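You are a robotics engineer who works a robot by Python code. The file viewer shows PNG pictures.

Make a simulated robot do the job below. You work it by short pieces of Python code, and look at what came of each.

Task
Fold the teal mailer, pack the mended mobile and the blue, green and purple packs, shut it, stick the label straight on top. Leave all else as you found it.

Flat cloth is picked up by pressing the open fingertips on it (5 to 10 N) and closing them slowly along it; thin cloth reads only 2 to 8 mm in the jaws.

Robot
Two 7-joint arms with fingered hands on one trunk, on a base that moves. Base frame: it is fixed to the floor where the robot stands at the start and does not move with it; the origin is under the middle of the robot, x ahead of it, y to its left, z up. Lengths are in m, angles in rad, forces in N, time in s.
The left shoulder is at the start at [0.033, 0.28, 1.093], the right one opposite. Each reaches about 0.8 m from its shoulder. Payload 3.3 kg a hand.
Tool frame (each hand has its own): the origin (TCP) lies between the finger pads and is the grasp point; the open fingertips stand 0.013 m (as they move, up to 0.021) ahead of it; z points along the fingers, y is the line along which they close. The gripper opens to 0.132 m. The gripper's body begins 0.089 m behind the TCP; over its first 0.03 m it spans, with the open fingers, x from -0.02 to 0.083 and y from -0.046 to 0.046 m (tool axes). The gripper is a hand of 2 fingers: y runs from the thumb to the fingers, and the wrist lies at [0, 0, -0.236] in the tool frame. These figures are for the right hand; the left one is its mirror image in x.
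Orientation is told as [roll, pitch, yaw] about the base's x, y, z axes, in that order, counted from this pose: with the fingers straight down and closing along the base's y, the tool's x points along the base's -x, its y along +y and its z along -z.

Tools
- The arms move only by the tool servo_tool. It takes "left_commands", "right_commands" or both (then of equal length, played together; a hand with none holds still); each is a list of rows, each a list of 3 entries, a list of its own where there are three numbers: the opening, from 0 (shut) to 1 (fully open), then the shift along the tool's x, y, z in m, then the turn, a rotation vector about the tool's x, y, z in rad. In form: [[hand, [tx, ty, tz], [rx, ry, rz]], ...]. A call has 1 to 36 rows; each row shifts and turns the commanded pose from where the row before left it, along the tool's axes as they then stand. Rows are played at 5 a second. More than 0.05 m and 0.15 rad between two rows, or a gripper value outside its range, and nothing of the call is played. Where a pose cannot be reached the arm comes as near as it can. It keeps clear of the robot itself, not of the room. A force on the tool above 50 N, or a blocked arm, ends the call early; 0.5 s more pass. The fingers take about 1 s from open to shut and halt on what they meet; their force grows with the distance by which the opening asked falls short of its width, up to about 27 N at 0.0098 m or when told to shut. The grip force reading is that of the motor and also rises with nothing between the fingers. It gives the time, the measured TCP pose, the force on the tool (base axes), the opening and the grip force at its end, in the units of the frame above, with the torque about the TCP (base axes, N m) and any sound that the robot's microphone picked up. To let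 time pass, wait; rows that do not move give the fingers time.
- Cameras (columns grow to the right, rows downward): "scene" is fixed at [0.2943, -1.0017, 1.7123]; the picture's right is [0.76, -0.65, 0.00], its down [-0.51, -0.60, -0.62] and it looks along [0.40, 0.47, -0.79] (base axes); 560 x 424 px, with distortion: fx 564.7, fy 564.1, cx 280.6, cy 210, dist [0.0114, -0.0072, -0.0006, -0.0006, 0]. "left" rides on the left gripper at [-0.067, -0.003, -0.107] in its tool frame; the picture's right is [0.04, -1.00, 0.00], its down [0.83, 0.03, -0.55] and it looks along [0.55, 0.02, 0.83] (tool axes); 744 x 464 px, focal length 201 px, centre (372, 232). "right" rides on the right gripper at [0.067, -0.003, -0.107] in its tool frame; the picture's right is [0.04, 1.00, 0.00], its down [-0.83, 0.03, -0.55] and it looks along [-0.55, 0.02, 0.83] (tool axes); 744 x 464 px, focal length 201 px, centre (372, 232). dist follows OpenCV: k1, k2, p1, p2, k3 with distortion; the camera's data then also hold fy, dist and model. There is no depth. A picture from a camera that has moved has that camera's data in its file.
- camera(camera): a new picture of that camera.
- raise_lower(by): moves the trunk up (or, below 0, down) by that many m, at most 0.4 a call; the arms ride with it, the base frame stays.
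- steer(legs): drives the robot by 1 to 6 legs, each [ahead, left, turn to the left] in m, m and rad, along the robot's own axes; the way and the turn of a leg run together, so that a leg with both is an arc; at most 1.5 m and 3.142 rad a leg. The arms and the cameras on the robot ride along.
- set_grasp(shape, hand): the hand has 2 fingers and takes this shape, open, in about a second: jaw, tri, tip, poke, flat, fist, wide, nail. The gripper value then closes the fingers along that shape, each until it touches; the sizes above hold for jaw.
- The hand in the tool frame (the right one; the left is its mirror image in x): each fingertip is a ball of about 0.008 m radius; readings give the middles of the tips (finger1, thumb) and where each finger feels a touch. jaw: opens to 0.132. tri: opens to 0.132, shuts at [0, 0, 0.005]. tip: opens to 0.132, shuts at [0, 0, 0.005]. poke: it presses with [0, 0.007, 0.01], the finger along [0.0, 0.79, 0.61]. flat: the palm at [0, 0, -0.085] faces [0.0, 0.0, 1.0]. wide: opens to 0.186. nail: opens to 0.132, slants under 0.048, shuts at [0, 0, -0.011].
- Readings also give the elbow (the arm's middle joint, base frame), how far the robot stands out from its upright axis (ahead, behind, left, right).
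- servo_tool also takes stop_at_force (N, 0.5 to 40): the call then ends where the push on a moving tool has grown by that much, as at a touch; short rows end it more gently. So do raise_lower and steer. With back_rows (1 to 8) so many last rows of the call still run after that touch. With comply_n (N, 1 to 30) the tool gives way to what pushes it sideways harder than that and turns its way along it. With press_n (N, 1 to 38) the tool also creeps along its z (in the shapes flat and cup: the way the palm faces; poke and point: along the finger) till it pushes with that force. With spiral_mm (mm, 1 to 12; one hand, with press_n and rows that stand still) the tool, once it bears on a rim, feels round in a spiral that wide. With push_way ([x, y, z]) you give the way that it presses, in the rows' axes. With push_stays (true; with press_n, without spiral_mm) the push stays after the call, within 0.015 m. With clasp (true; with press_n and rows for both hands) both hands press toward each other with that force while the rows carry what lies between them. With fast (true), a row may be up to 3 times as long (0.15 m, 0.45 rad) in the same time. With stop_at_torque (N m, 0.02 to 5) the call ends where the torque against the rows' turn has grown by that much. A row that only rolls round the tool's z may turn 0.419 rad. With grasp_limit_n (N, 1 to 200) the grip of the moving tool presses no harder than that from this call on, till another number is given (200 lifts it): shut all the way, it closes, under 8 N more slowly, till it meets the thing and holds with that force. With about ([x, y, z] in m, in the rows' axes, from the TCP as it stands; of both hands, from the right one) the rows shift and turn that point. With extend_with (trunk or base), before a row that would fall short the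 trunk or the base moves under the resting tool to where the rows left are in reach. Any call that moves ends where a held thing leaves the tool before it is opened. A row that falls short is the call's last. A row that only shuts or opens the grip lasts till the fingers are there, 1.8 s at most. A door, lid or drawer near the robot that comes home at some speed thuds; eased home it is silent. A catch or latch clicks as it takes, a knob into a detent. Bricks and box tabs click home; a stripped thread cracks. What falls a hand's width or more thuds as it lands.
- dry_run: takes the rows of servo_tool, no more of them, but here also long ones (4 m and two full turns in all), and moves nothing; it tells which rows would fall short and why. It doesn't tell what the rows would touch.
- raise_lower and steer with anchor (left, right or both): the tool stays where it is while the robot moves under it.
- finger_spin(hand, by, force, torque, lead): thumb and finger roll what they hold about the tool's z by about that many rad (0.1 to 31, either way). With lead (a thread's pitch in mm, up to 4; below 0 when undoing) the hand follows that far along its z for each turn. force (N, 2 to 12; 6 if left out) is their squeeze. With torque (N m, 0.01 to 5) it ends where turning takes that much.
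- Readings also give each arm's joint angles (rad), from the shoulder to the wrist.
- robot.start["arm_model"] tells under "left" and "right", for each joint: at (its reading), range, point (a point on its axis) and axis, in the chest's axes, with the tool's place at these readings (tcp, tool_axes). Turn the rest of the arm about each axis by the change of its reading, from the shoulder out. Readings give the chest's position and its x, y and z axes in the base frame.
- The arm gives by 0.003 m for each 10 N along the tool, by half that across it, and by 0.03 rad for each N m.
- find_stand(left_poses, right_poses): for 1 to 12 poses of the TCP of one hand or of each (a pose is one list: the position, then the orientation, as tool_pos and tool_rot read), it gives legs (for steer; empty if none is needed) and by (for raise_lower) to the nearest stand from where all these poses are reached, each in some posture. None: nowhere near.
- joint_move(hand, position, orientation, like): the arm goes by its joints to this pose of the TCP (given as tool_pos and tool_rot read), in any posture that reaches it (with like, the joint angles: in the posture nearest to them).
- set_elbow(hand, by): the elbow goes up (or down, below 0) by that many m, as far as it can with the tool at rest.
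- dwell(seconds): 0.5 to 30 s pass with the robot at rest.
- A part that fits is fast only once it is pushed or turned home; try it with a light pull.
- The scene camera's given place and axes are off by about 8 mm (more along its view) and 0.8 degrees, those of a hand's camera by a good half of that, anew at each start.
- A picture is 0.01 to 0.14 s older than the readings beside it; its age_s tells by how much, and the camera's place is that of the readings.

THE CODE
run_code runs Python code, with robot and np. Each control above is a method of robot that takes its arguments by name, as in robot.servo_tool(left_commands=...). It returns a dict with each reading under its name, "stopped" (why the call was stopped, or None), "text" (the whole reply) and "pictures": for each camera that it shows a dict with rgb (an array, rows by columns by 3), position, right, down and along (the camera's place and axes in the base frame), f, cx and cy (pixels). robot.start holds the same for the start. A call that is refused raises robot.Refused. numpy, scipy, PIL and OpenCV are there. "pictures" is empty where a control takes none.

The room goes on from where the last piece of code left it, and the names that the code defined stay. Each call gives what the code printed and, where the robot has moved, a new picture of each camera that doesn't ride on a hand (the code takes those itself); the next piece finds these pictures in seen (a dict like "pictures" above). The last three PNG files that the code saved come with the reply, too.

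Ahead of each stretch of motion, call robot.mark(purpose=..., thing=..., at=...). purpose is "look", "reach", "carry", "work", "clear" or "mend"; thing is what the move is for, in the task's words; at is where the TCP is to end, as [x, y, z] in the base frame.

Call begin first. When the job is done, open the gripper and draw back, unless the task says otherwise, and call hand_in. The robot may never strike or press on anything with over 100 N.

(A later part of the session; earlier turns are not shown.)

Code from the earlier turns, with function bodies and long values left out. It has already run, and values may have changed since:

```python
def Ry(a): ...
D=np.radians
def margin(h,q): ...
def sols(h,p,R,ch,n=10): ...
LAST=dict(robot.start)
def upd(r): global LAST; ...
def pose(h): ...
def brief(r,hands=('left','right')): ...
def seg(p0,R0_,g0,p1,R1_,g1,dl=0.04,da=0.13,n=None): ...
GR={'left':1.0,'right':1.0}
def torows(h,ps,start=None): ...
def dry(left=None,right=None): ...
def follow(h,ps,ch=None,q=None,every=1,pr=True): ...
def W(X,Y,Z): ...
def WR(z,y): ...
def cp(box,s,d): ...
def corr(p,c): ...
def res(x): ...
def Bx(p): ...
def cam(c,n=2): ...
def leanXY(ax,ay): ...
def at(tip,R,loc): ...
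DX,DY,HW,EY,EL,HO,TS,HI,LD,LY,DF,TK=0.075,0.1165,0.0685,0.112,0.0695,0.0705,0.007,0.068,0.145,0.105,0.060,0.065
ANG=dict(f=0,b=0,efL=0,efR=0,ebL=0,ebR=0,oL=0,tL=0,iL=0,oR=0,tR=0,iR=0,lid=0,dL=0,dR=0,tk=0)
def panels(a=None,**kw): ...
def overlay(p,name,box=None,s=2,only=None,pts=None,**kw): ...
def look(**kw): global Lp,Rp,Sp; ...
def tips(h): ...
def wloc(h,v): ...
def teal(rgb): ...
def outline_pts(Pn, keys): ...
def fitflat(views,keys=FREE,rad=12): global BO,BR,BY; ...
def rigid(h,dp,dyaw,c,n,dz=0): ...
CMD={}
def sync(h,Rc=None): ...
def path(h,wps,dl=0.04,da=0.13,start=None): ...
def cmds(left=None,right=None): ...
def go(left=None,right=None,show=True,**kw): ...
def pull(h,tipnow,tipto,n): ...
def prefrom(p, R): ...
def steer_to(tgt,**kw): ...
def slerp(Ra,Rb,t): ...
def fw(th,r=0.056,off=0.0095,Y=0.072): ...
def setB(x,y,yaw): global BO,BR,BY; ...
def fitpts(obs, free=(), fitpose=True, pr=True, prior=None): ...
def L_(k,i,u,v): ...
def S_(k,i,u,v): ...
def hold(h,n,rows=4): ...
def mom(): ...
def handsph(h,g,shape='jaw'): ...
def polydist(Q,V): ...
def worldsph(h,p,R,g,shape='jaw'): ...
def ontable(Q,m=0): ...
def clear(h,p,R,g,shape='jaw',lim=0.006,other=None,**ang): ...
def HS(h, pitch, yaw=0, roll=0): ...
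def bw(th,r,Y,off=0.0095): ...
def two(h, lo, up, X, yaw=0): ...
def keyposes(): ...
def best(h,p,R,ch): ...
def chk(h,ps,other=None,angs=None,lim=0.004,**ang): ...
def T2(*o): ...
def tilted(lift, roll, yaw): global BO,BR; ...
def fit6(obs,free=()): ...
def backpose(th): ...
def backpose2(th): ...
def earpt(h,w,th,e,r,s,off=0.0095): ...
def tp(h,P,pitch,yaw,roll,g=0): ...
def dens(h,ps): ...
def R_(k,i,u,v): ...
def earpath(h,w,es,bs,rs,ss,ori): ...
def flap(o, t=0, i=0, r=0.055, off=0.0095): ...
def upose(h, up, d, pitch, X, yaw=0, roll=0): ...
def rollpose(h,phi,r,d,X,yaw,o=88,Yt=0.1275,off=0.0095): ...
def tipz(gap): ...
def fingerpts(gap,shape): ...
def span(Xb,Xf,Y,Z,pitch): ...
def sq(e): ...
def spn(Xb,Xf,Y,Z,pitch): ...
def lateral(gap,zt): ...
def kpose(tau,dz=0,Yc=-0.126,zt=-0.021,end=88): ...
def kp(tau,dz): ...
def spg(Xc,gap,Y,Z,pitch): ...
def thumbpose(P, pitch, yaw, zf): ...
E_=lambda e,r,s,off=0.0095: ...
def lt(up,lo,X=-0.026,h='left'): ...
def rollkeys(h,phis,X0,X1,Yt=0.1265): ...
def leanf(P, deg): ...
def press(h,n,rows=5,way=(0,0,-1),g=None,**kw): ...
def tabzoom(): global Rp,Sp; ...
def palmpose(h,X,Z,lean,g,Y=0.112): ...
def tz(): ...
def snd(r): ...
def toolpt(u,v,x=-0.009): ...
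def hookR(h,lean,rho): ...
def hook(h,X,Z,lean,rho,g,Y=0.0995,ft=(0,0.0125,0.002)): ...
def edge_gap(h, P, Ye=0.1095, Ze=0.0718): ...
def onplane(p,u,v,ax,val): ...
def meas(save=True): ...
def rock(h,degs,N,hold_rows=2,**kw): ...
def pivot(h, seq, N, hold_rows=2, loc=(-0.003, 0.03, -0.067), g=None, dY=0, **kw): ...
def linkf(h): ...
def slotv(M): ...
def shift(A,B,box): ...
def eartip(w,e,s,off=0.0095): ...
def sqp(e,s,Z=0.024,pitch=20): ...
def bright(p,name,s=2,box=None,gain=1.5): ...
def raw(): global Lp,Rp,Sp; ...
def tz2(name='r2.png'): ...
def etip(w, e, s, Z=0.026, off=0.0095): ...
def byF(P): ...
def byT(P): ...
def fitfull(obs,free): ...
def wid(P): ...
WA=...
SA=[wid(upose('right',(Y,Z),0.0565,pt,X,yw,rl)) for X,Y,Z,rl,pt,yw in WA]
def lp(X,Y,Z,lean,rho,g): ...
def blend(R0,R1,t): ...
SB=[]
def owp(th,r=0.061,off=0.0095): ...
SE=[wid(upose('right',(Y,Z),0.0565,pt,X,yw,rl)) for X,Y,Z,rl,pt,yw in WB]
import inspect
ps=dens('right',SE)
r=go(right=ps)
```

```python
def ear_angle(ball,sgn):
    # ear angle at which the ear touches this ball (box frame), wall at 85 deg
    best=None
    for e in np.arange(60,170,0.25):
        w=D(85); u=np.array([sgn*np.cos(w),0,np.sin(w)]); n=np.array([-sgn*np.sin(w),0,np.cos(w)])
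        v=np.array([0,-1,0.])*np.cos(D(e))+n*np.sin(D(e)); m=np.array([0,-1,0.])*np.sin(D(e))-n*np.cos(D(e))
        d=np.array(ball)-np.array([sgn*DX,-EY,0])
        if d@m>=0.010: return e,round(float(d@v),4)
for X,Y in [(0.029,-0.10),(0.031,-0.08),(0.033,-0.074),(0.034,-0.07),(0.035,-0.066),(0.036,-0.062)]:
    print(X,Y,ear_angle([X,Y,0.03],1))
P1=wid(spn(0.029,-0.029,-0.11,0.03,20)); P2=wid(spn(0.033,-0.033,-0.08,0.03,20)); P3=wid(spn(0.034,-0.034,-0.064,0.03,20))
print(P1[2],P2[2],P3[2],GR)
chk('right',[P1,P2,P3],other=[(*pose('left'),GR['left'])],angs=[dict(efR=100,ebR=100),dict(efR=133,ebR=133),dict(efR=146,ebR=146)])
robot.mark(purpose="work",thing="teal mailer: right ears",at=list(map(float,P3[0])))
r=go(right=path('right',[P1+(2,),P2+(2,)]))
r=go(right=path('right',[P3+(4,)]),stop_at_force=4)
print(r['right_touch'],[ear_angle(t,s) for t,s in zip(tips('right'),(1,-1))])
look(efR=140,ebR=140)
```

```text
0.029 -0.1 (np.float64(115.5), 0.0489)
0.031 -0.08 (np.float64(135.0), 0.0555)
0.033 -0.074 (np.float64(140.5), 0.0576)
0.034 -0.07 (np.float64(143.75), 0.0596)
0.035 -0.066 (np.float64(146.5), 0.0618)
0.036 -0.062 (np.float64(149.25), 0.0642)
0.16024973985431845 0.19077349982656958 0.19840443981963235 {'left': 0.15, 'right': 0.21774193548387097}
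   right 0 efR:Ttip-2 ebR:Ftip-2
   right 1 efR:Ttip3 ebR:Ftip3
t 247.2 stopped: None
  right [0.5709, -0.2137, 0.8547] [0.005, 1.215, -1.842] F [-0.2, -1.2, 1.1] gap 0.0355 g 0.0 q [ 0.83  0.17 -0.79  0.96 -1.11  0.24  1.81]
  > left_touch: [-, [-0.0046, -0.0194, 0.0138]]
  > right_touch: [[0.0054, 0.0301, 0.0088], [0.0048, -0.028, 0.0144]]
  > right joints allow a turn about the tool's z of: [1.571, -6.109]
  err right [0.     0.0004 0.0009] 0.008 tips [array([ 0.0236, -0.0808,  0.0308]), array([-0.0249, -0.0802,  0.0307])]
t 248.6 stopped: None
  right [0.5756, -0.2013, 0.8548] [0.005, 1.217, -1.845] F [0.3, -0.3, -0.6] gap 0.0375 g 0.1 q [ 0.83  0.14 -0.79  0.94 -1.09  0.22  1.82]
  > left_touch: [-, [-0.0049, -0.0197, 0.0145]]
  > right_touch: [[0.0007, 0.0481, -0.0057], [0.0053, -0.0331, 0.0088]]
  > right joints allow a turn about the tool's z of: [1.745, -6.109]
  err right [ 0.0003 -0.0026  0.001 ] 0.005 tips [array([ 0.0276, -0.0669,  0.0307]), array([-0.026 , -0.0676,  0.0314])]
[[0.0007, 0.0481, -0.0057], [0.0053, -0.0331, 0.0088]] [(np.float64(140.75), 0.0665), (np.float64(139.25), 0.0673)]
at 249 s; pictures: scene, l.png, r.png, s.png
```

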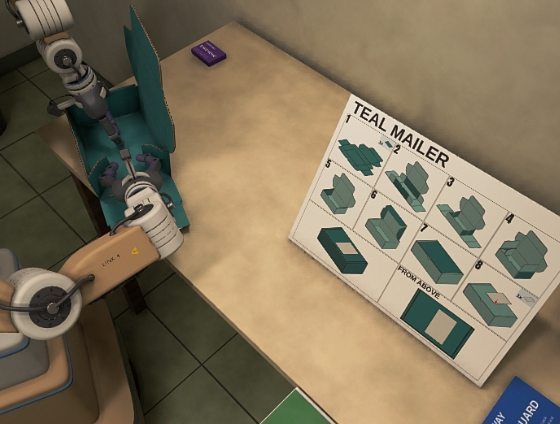

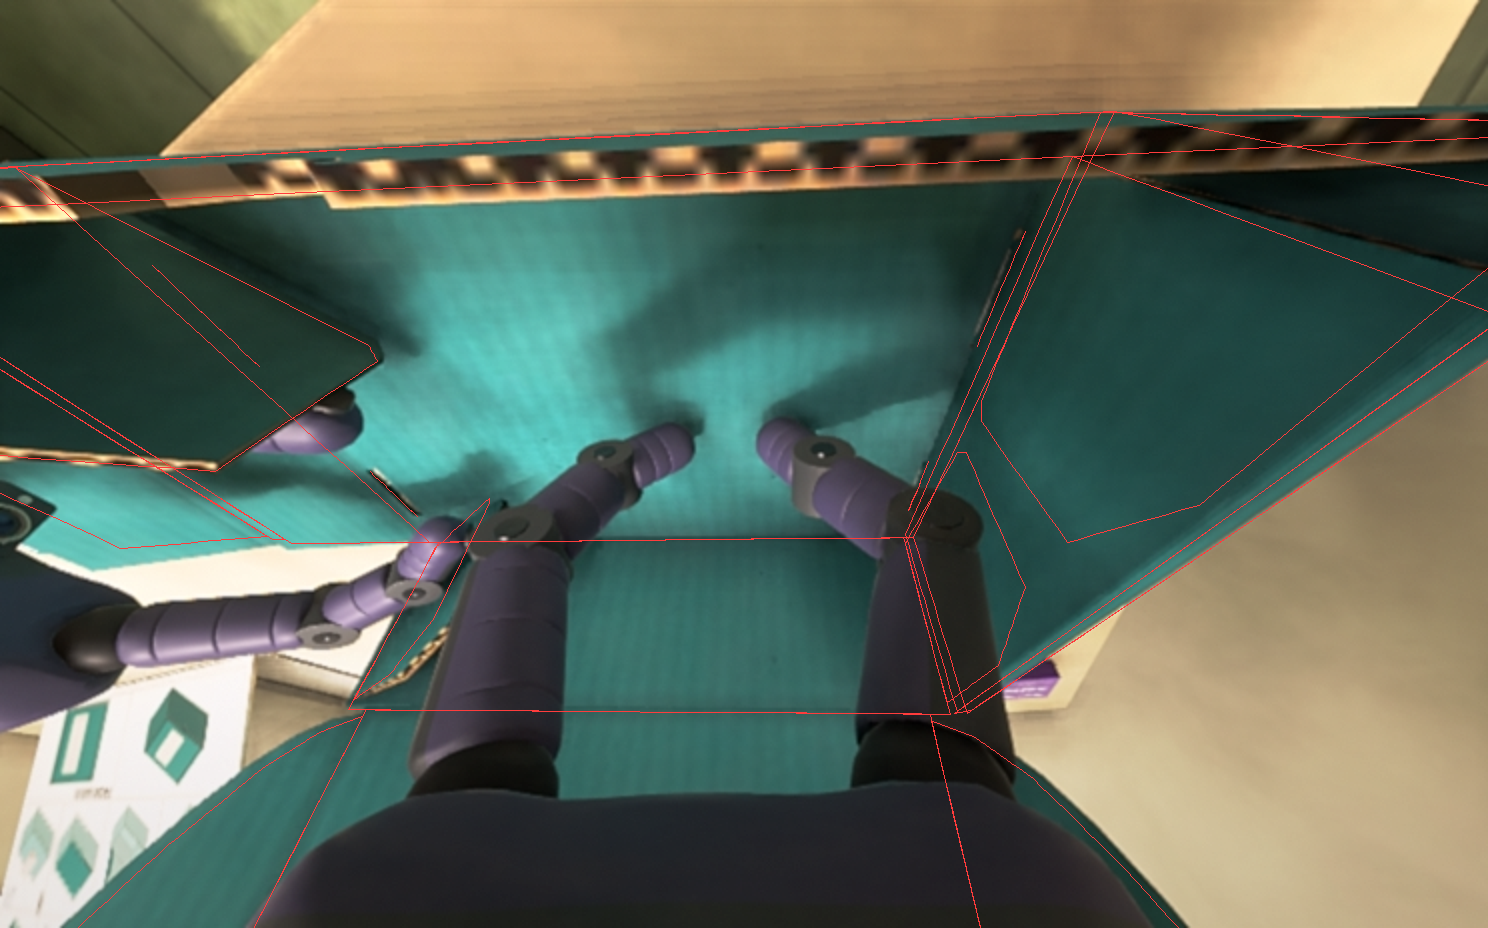

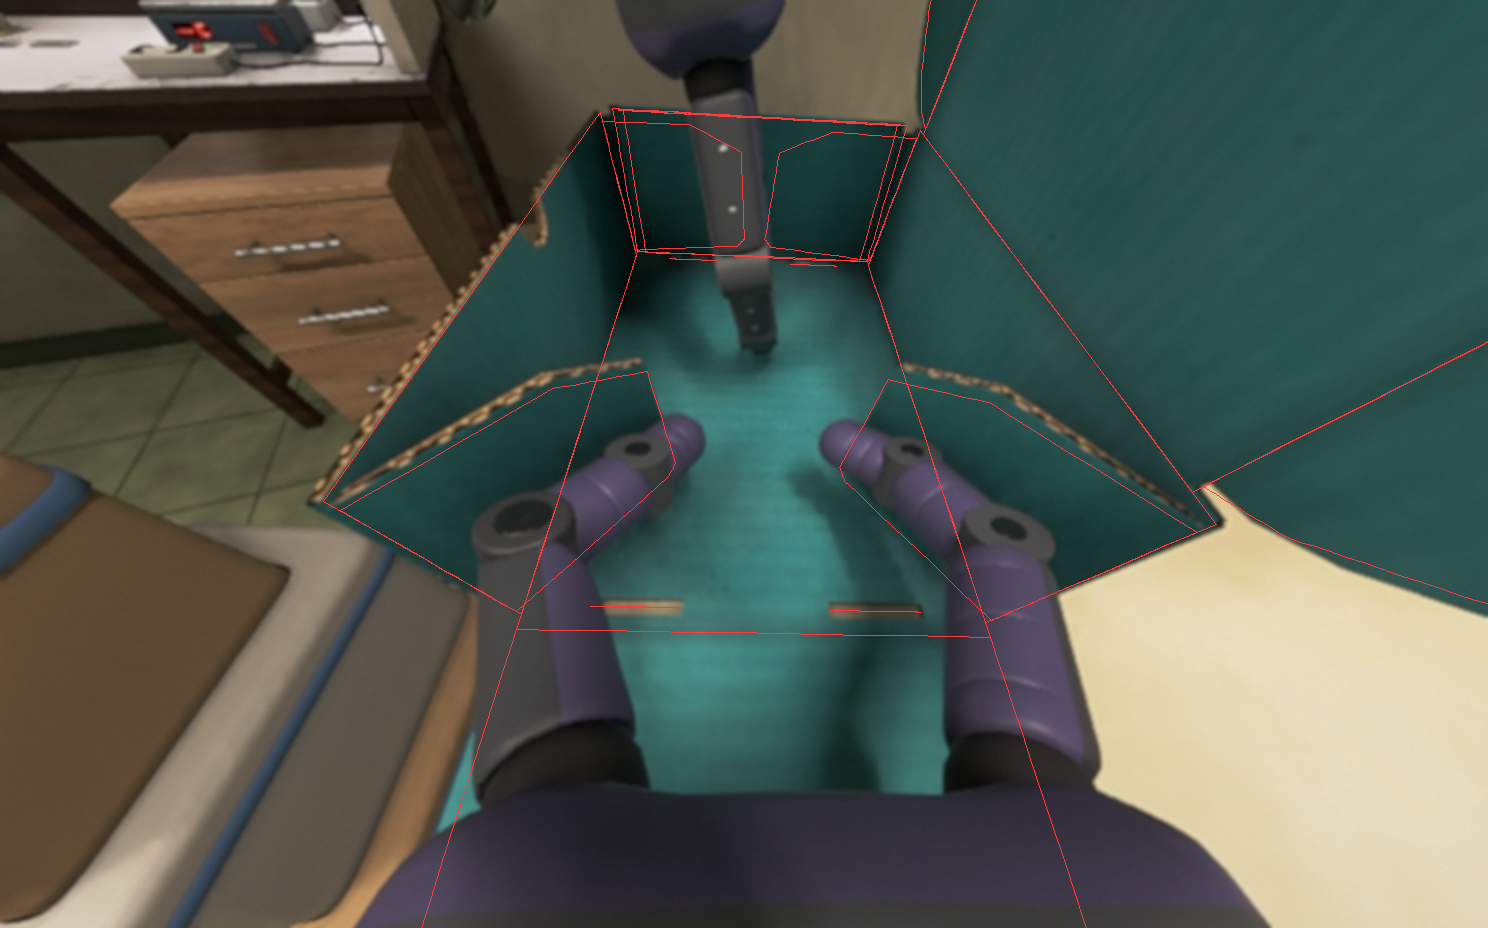

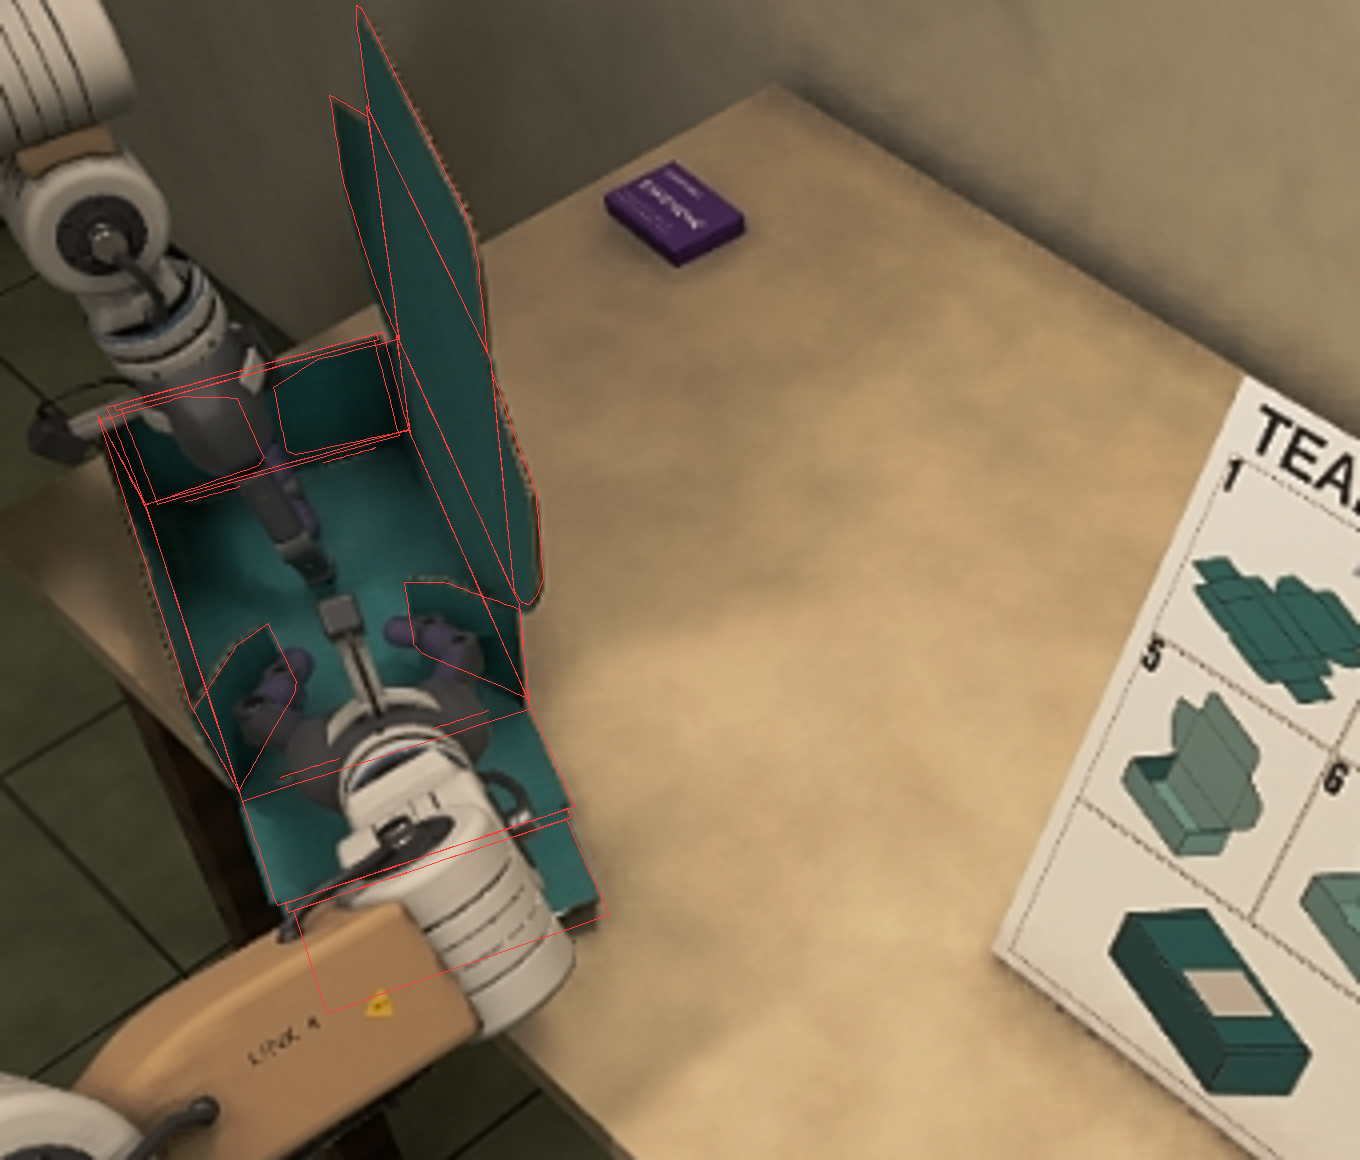

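```python
p,R=CMD['right']
r=go(right=[(p,R,0.052/0.186)]*3)
print(r['right_touch'],r['right_fingertips'],[ear_angle(t,s) for t,s in zip(tips('right'),(1,-1))])
look(efR=148,ebR=148)
```

```text
t 250.0 stopped: None
  right [0.5753, -0.2012, 0.8549] [0.005, 1.217, -1.845] F [0.8, -0.5, 0.1] gap 0.0359 g 3.2 q [ 0.83  0.14 -0.79  0.94 -1.09  0.22  1.82]
  > left_mean force: [0.24, 0.79, 15.47]
  > left_touch: [-, [-0.0057, -0.0195, 0.0147]]
  > right_mean force: [-0.33, -0.4, -0.11]
  > right_touch: [[0.0011, 0.0417, -0.0062], [0.004, -0.0312, 0.0059]]
  > right joints allow a turn about the tool's z of: [1.745, -6.109]
  err right [-0.     -0.0025  0.0011] 0.005 tips [array([ 0.0183, -0.0682,  0.0317]), array([-0.0237, -0.0685,  0.032 ])]
[[0.0011, 0.0417, -0.0062], [0.004, -0.0312, 0.0059]] [[-0.0001, 0.0176, 0.0031], [0.0002, -0.0244, 0.0027]] [(np.float64(134.5), 0.073), (np.float64(137.25), 0.0685)]
at 251 s; pictures: scene, l.png, r.png, s.png
```

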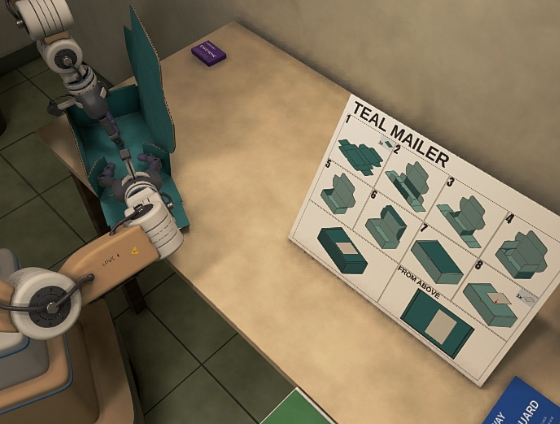

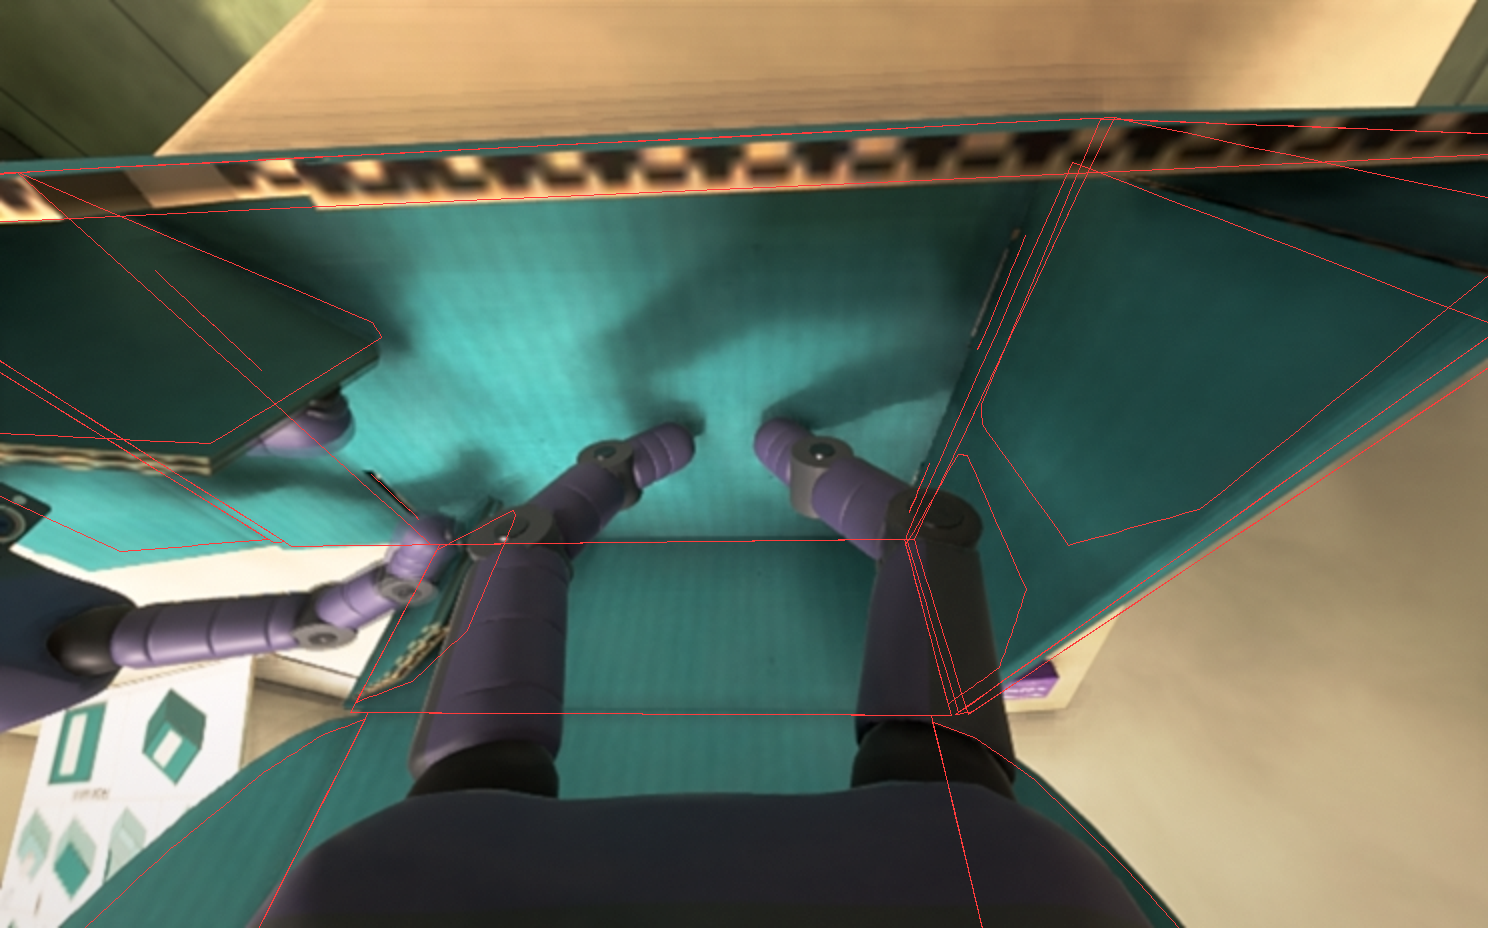

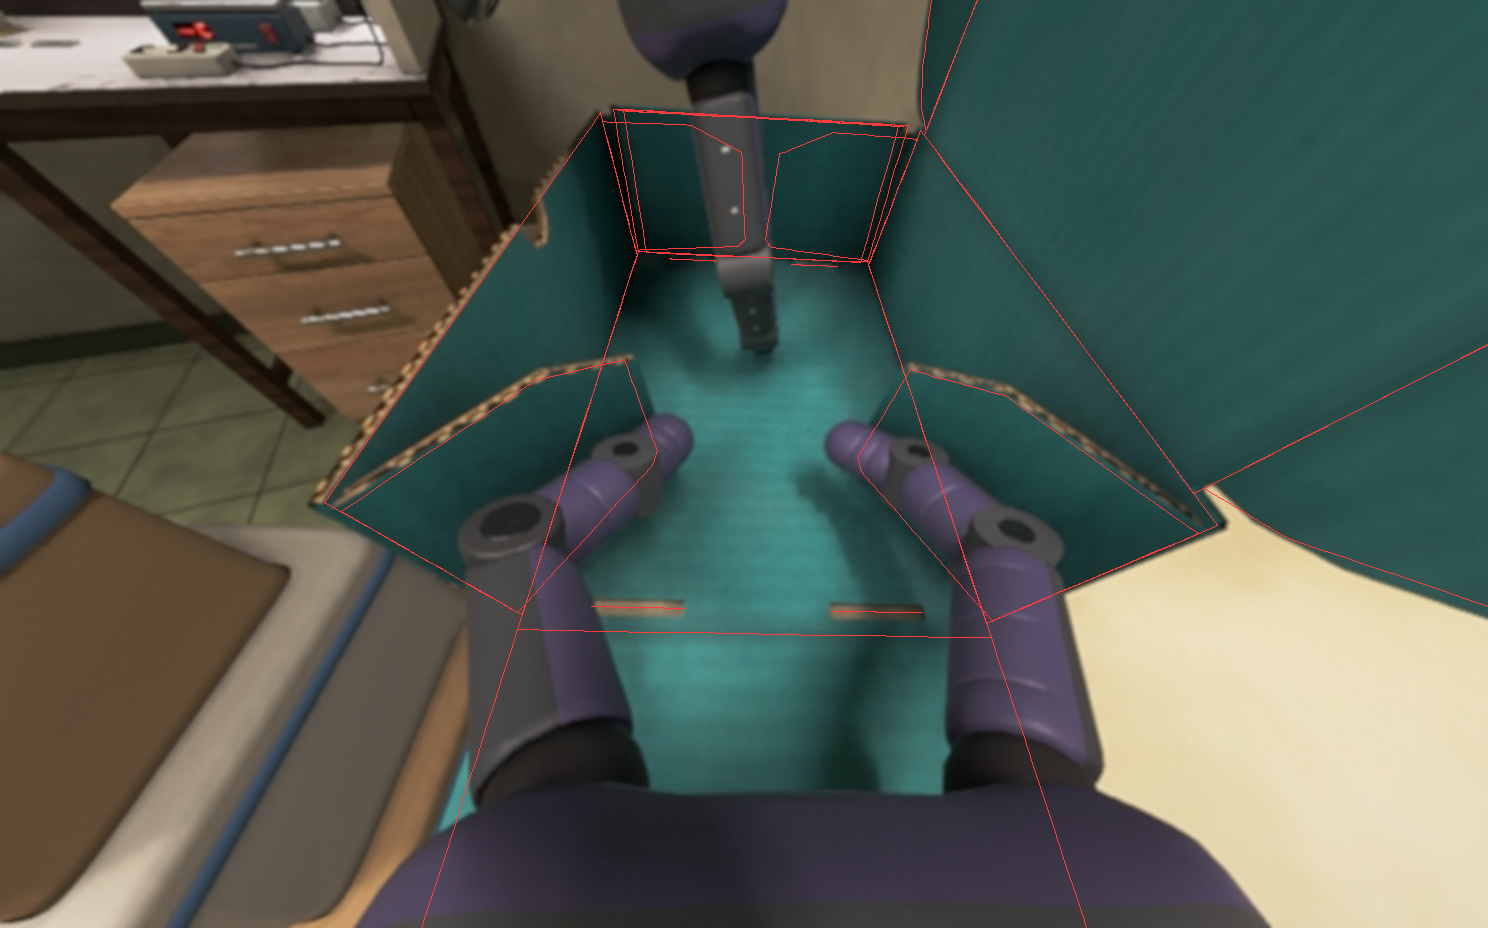

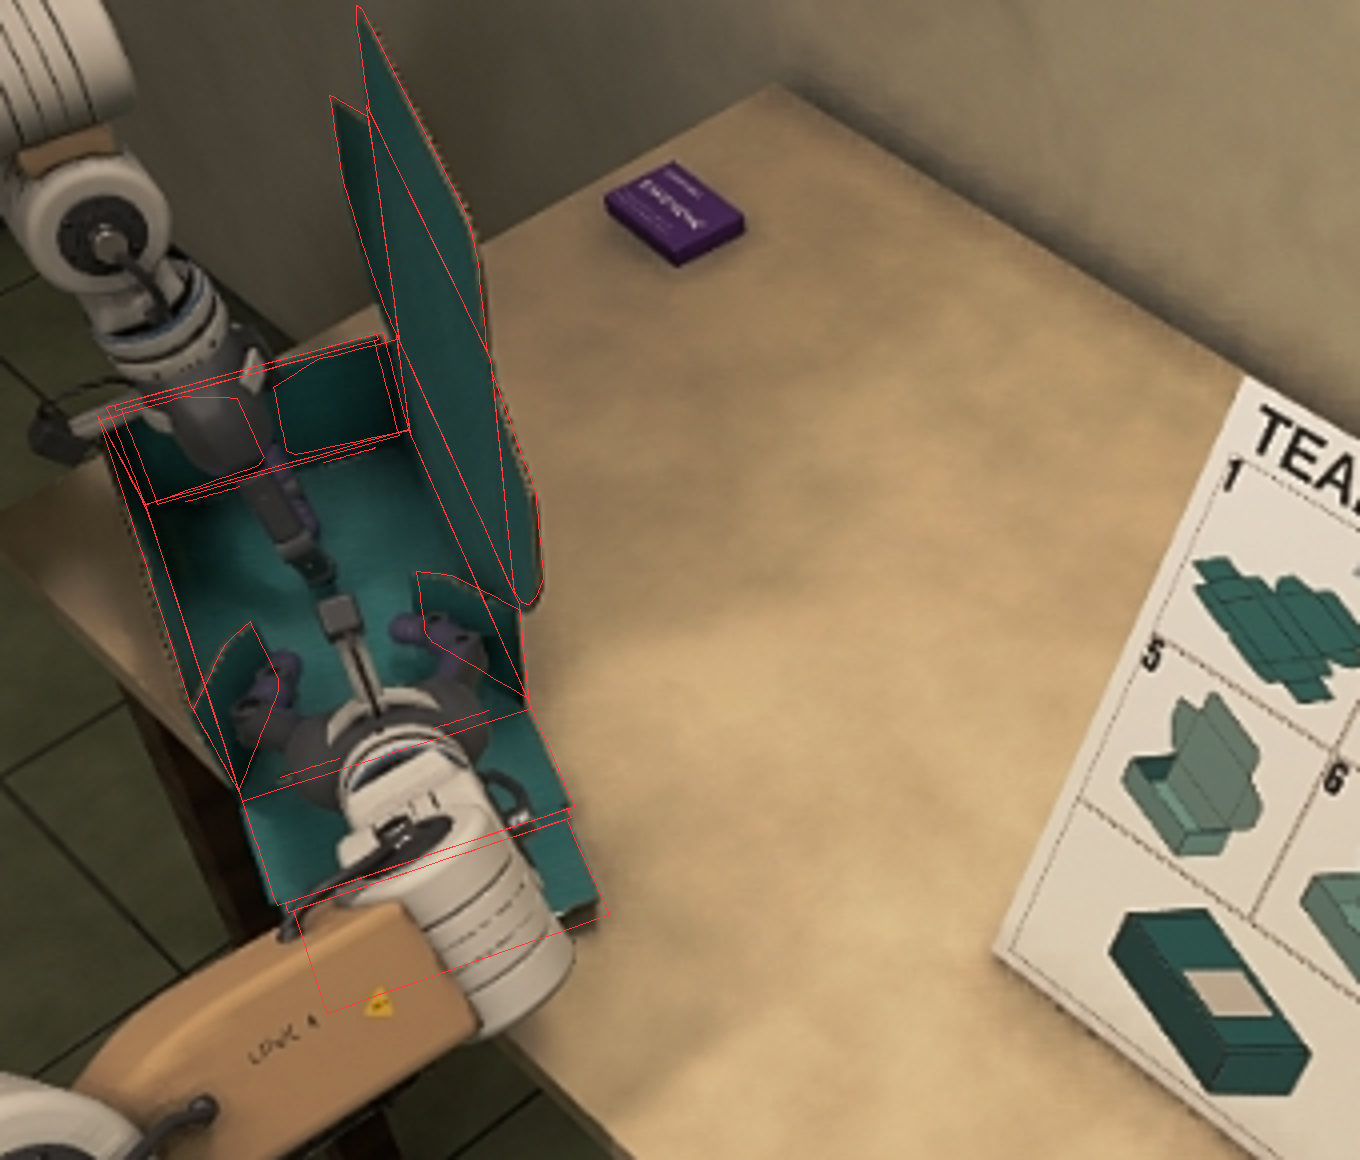

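```python
P4=wid(spn(0.030,-0.030,-0.11,0.03,20)); P5=wid(spn(0.030,-0.030,-0.16,0.036,18))
robot.mark(purpose="clear",thing="teal mailer: right ears",at=list(map(float,P5[0])))
g=0.04/0.186
r=go(right=path('right',[(P4[0],P4[1],g,2),(P5[0],P5[1],g,2)]),grasp_limit_n=200)
print(r['right_touch'],r['left_force'])
look(efR=80,ebR=80)
```

```text
t 252.1 stopped: stopped in row 4 (right hand): the held thing left the tool; the commanded pose is now the measured one
  right [0.5561, -0.267, 0.8561] [0.023, 1.236, -1.833] F [0.4, -0.1, 0.2] gap 0.0393 g 0.2 q [ 0.81  0.29 -0.74  1.   -1.18  0.31  1.77]
  > left_touch: [-, [-0.0057, -0.0192, 0.0145]]
  > right joints allow a turn about the tool's z of: [1.396, -6.109]
  > stopped in row 4 (right hand): the held thing left the tool; the commanded pose is now the measured one
  err right [ 0.0073  0.0241 -0.0035] 0.022 tips [array([ 0.0269, -0.1347,  0.0325]), array([-0.0274, -0.1345,  0.0324])]
Traceback (most recent call last):
  File "code178", line 5, in <module>
    print(r['right_touch'],r['left_force'])
          ~^^^^^^^^^^^^^^^
KeyError: 'right_touch'
at 252 s; pictures: scene
```

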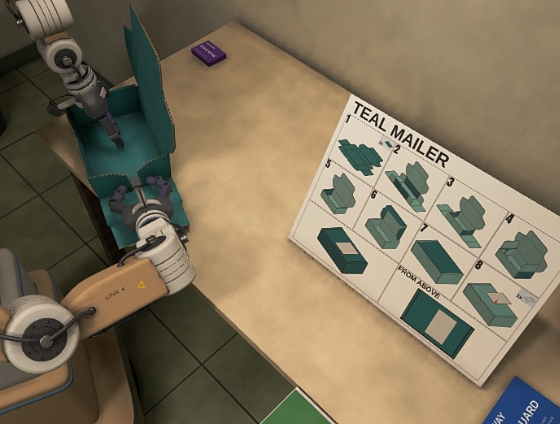

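```python
look(efR=80,ebR=80)
print(len(SA),len(SB))
for p in SA: print(np.round(Bx(p[0]),4),round(p[2],3))
print(WA)
for p in SB: print(np.round(Bx(p[0]),4),round(p[2],3), np.round(p[1][:,2],2))
```

```text
13 14
[ 0.0023 -0.1151  0.0317] 0.218
[ 0.0011 -0.1503  0.0349] 0.218
[-0.0069 -0.1857  0.0403] 0.218
[-0.0204 -0.2182  0.0446] 0.218
[-0.0365 -0.2467  0.043 ] 0.218
[-0.0492 -0.2692  0.0356] 0.218
[-0.0575 -0.2869  0.0225] 0.218
[-0.0597 -0.2964  0.0058] 0.218
[-0.0576 -0.2989 -0.0126] 0.218
[-0.0541 -0.2975 -0.0305] 0.218
[-0.0497 -0.2894 -0.0447] 0.218
[-0.0453 -0.2753 -0.0524] 0.218
[-0.0415 -0.2599 -0.0526] 0.218
[(0.026, 0.11, 0.03, 90, 20, 0), (0.024, 0.145, 0.035, 86, 20, 1), (0.015, 0.18, 0.044, 78.5, 19, 3), (0.0, 0.212, 0.052, 70.5, 18, 5), (-0.018, 0.24, 0.054, 62.5, 17, 7), (-0.033, 0.262, 0.05, 54.5, 16, 9), (-0.044, 0.279, 0.04, 46.5, 15, 10), (-0.049, 0.288, 0.026, 38.5, 14, 11), (-0.05, 0.29, 0.01, 30.5, 13, 12), (-0.05, 0.288, -0.006, 22.5, 12, 12), (-0.049, 0.279, -0.019, 14.5, 12, 12), (-0.048, 0.264, -0.026, 6.5, 12, 12), (-0.047, 0.248, -0.026, 0, 12, 12)]
[-0.0462 -0.2562 -0.0486] 0.218 [ 0.46  0.86 -0.21]
[-0.0462 -0.2571 -0.0406] 0.218 [ 0.46  0.86 -0.2 ]
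[-0.0462 -0.2576 -0.0271] 0.218 [ 0.46  0.87 -0.2 ]
[-0.0461 -0.2563 -0.011 ] 0.218 [ 0.46  0.87 -0.19]
[-0.0461 -0.2531  0.0048] 0.218 [ 0.46  0.87 -0.18]
[-0.0458 -0.2482  0.0198] 0.218 [ 0.46  0.87 -0.17]
[-0.044  -0.2413  0.0344] 0.224 [ 0.45  0.88 -0.16]
[-0.0416 -0.2298  0.0517] 0.231 [ 0.44  0.88 -0.15]
[-0.0385 -0.2136  0.0681] 0.24 [ 0.43  0.89 -0.13]
[-0.0332 -0.1945  0.0799] 0.259 [ 0.42  0.9  -0.1 ]
[-0.0286 -0.1754  0.0877] 0.276 [ 0.4   0.91 -0.07]
[-0.025  -0.1574  0.0921] 0.292 [ 0.39  0.92 -0.04]
[-0.0224 -0.1434  0.0938] 0.304 [ 0.38  0.92 -0.03]
[-0.0206 -0.1339  0.0941] 0.312 [ 0.37  0.93 -0.02]
at 252 s; pictures: l.png, r.png, s.png
```

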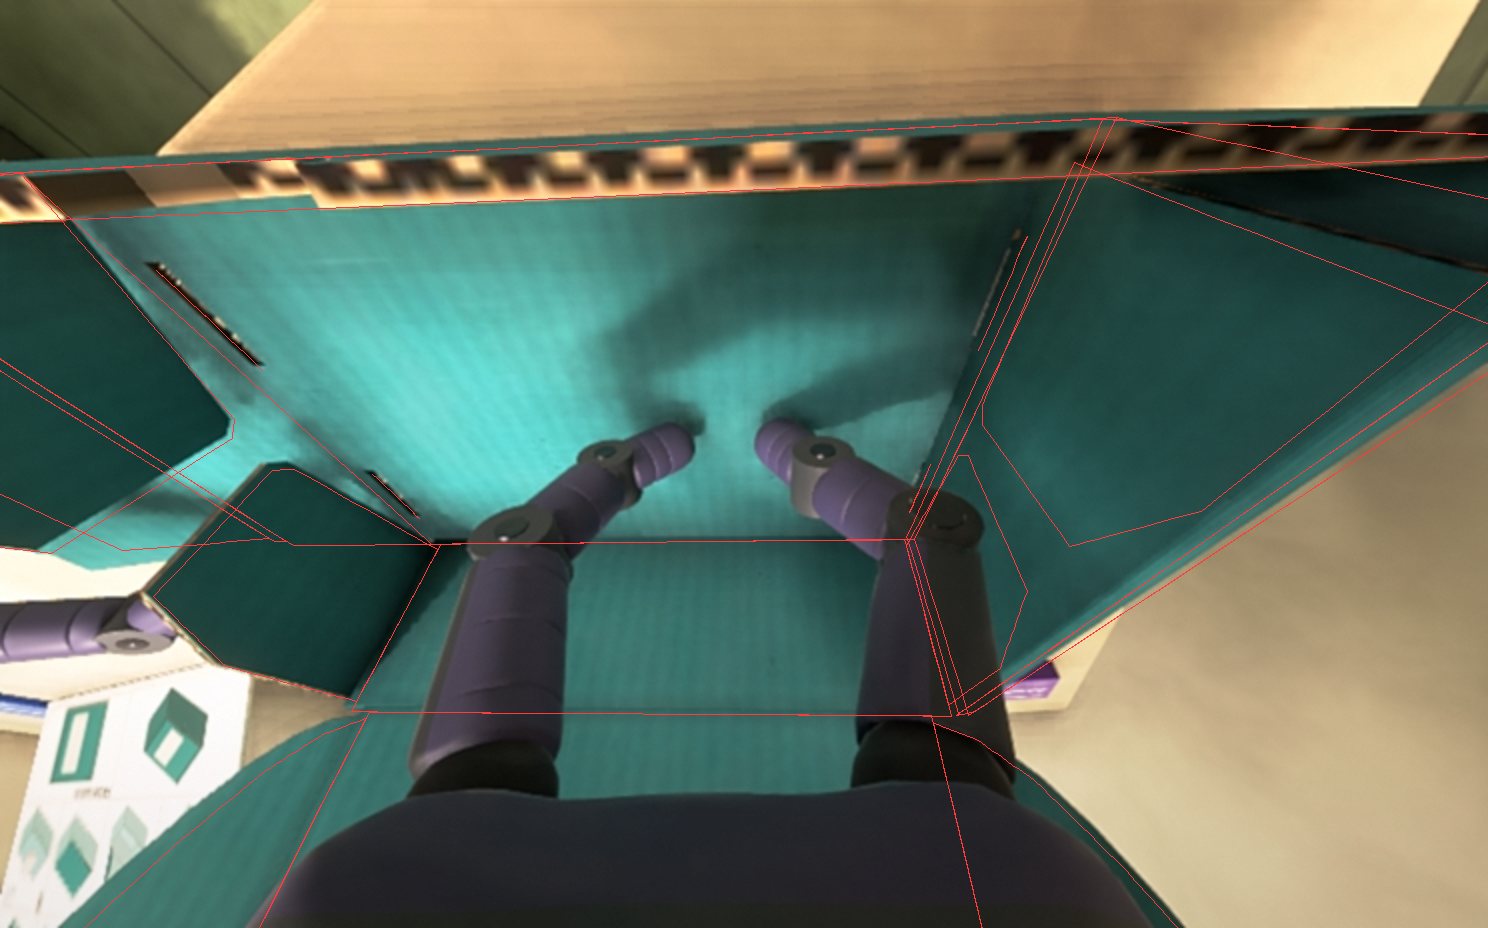

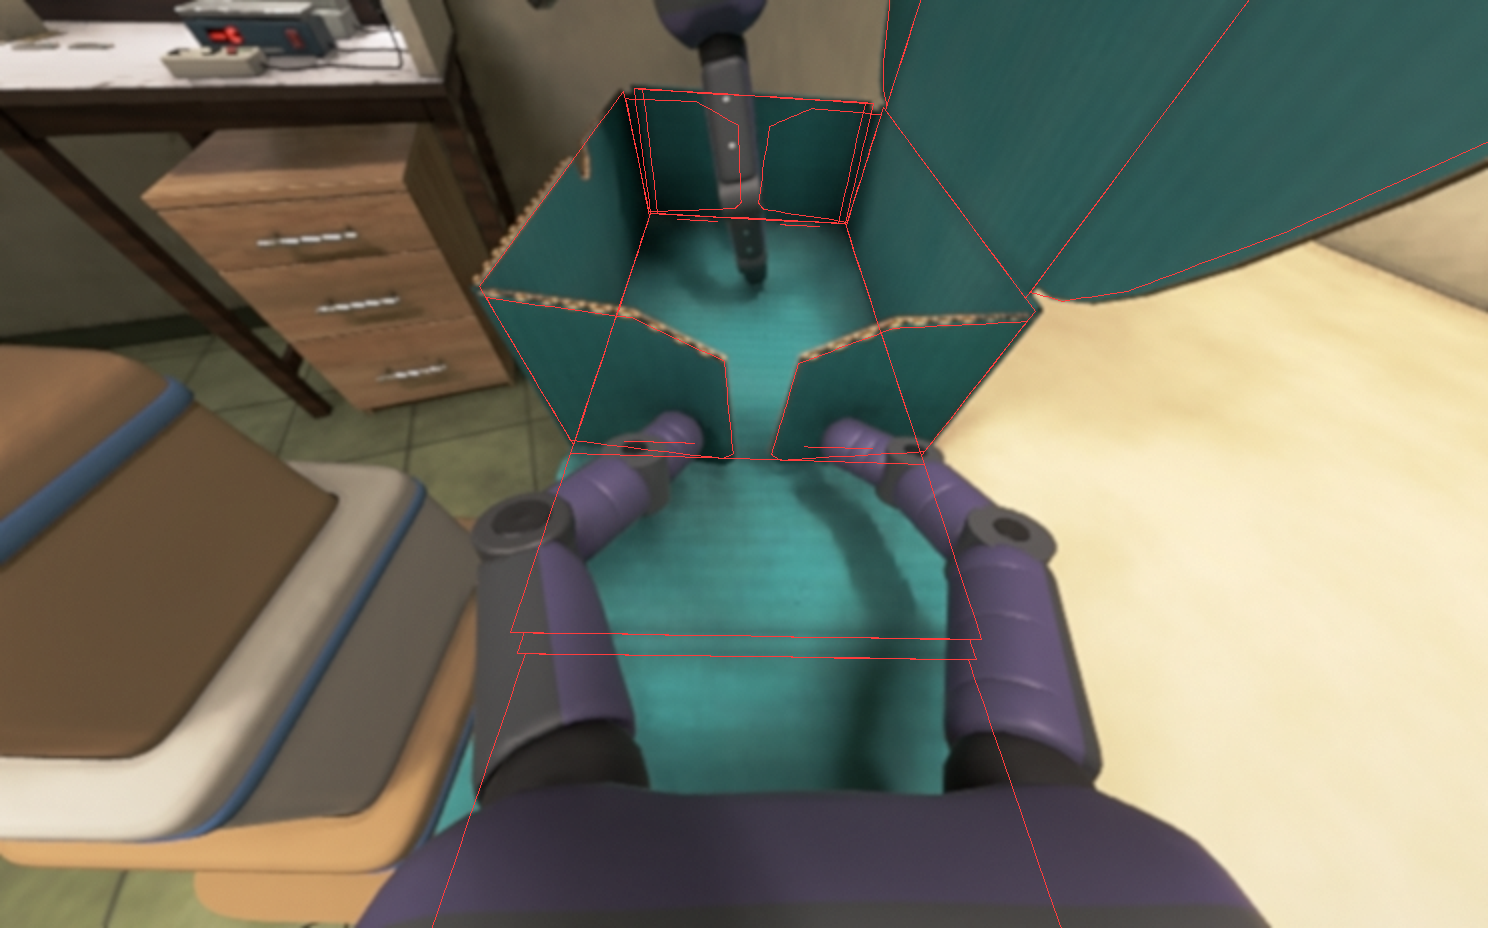

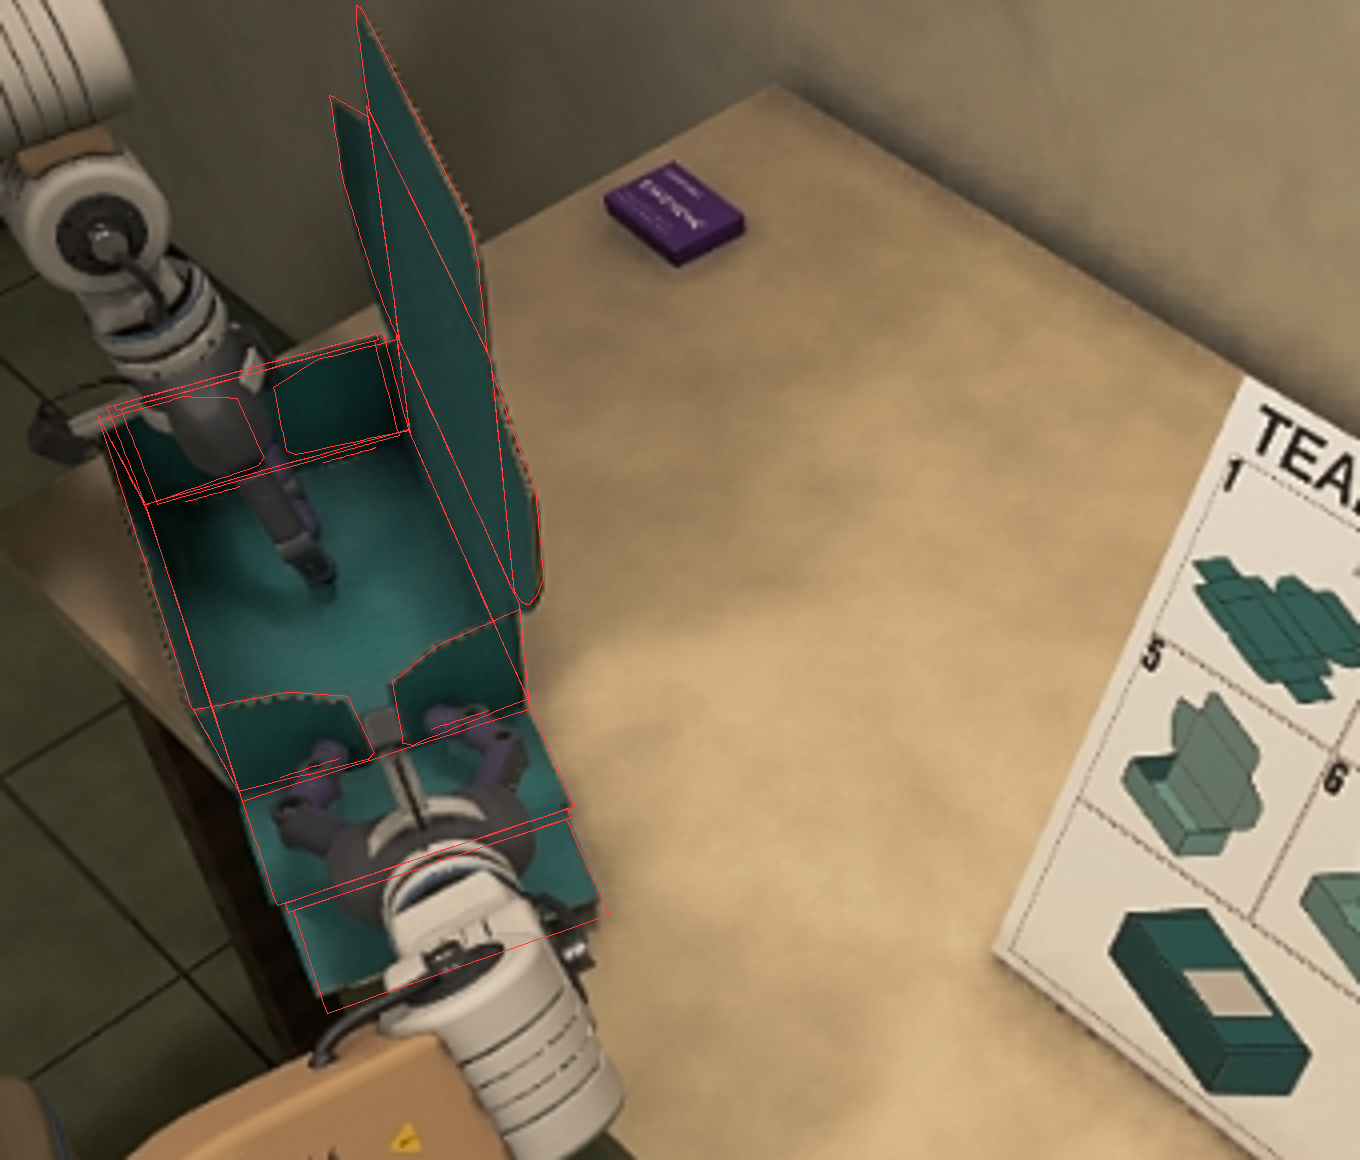

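```python
ANG.update(efR=80,ebR=79.5)
import sys
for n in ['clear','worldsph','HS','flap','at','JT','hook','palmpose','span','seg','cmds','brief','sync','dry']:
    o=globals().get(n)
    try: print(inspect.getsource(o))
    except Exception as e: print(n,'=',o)
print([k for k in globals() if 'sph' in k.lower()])
```

```text
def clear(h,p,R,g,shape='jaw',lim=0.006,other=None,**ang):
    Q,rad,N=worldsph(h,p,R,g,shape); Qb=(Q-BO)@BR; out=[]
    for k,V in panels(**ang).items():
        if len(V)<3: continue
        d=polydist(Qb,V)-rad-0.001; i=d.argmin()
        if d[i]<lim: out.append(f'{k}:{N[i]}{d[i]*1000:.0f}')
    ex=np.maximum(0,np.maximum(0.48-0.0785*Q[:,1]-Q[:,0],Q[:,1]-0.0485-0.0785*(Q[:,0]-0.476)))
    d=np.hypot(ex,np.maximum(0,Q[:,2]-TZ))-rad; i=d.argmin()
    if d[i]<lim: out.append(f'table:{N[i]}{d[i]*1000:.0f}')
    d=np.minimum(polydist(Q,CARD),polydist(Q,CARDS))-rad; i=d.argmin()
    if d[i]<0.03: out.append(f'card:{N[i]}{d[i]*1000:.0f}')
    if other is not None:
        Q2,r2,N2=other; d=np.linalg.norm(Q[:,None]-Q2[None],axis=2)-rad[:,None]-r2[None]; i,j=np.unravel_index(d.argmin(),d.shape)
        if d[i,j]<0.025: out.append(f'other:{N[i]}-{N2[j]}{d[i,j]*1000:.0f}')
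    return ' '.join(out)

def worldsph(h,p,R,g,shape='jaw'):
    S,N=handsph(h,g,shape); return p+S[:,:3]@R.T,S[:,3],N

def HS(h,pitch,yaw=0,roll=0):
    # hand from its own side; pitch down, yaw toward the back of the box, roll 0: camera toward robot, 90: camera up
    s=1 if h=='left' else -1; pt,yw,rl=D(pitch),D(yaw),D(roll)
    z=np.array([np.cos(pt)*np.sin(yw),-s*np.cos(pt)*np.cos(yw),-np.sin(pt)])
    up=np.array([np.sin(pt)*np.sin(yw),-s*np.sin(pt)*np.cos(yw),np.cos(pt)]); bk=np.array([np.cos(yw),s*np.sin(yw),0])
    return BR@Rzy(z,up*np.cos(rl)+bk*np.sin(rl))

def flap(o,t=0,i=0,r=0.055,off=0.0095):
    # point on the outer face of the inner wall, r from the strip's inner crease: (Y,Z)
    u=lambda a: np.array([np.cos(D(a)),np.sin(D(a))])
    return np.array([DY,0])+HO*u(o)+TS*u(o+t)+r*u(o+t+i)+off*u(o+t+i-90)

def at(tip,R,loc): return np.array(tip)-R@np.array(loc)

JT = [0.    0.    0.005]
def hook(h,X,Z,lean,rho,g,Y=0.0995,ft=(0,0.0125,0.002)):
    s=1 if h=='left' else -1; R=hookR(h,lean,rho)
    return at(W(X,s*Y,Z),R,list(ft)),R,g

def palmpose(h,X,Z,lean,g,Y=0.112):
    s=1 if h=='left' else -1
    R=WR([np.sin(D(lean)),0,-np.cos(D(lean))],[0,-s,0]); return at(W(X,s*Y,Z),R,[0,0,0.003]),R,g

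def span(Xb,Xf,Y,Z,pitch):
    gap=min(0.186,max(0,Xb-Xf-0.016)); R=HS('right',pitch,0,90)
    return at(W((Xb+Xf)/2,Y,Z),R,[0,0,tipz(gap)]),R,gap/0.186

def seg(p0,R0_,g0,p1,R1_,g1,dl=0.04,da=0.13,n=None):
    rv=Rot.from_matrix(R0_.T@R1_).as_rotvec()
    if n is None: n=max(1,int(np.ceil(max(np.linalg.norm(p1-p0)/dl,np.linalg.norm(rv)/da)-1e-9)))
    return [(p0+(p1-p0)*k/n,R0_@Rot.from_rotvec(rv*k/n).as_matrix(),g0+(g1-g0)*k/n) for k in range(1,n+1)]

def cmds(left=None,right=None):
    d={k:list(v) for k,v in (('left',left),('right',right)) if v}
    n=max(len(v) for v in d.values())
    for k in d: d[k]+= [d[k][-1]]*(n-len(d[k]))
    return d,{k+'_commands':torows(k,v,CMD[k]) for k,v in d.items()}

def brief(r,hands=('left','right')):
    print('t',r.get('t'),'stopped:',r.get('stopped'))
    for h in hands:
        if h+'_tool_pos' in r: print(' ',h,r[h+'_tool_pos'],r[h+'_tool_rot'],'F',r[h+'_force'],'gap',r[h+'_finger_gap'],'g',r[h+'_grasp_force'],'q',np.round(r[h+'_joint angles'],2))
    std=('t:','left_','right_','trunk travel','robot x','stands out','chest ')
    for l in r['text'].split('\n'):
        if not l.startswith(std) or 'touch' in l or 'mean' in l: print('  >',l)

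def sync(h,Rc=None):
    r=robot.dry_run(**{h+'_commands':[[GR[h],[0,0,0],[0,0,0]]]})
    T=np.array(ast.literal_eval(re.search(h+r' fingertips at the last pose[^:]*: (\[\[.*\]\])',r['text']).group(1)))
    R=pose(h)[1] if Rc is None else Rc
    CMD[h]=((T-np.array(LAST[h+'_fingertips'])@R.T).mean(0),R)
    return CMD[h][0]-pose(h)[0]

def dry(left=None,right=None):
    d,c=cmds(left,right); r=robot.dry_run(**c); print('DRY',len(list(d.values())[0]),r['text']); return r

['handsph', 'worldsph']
at 252 s; pictures: none, as the robot has not moved
```

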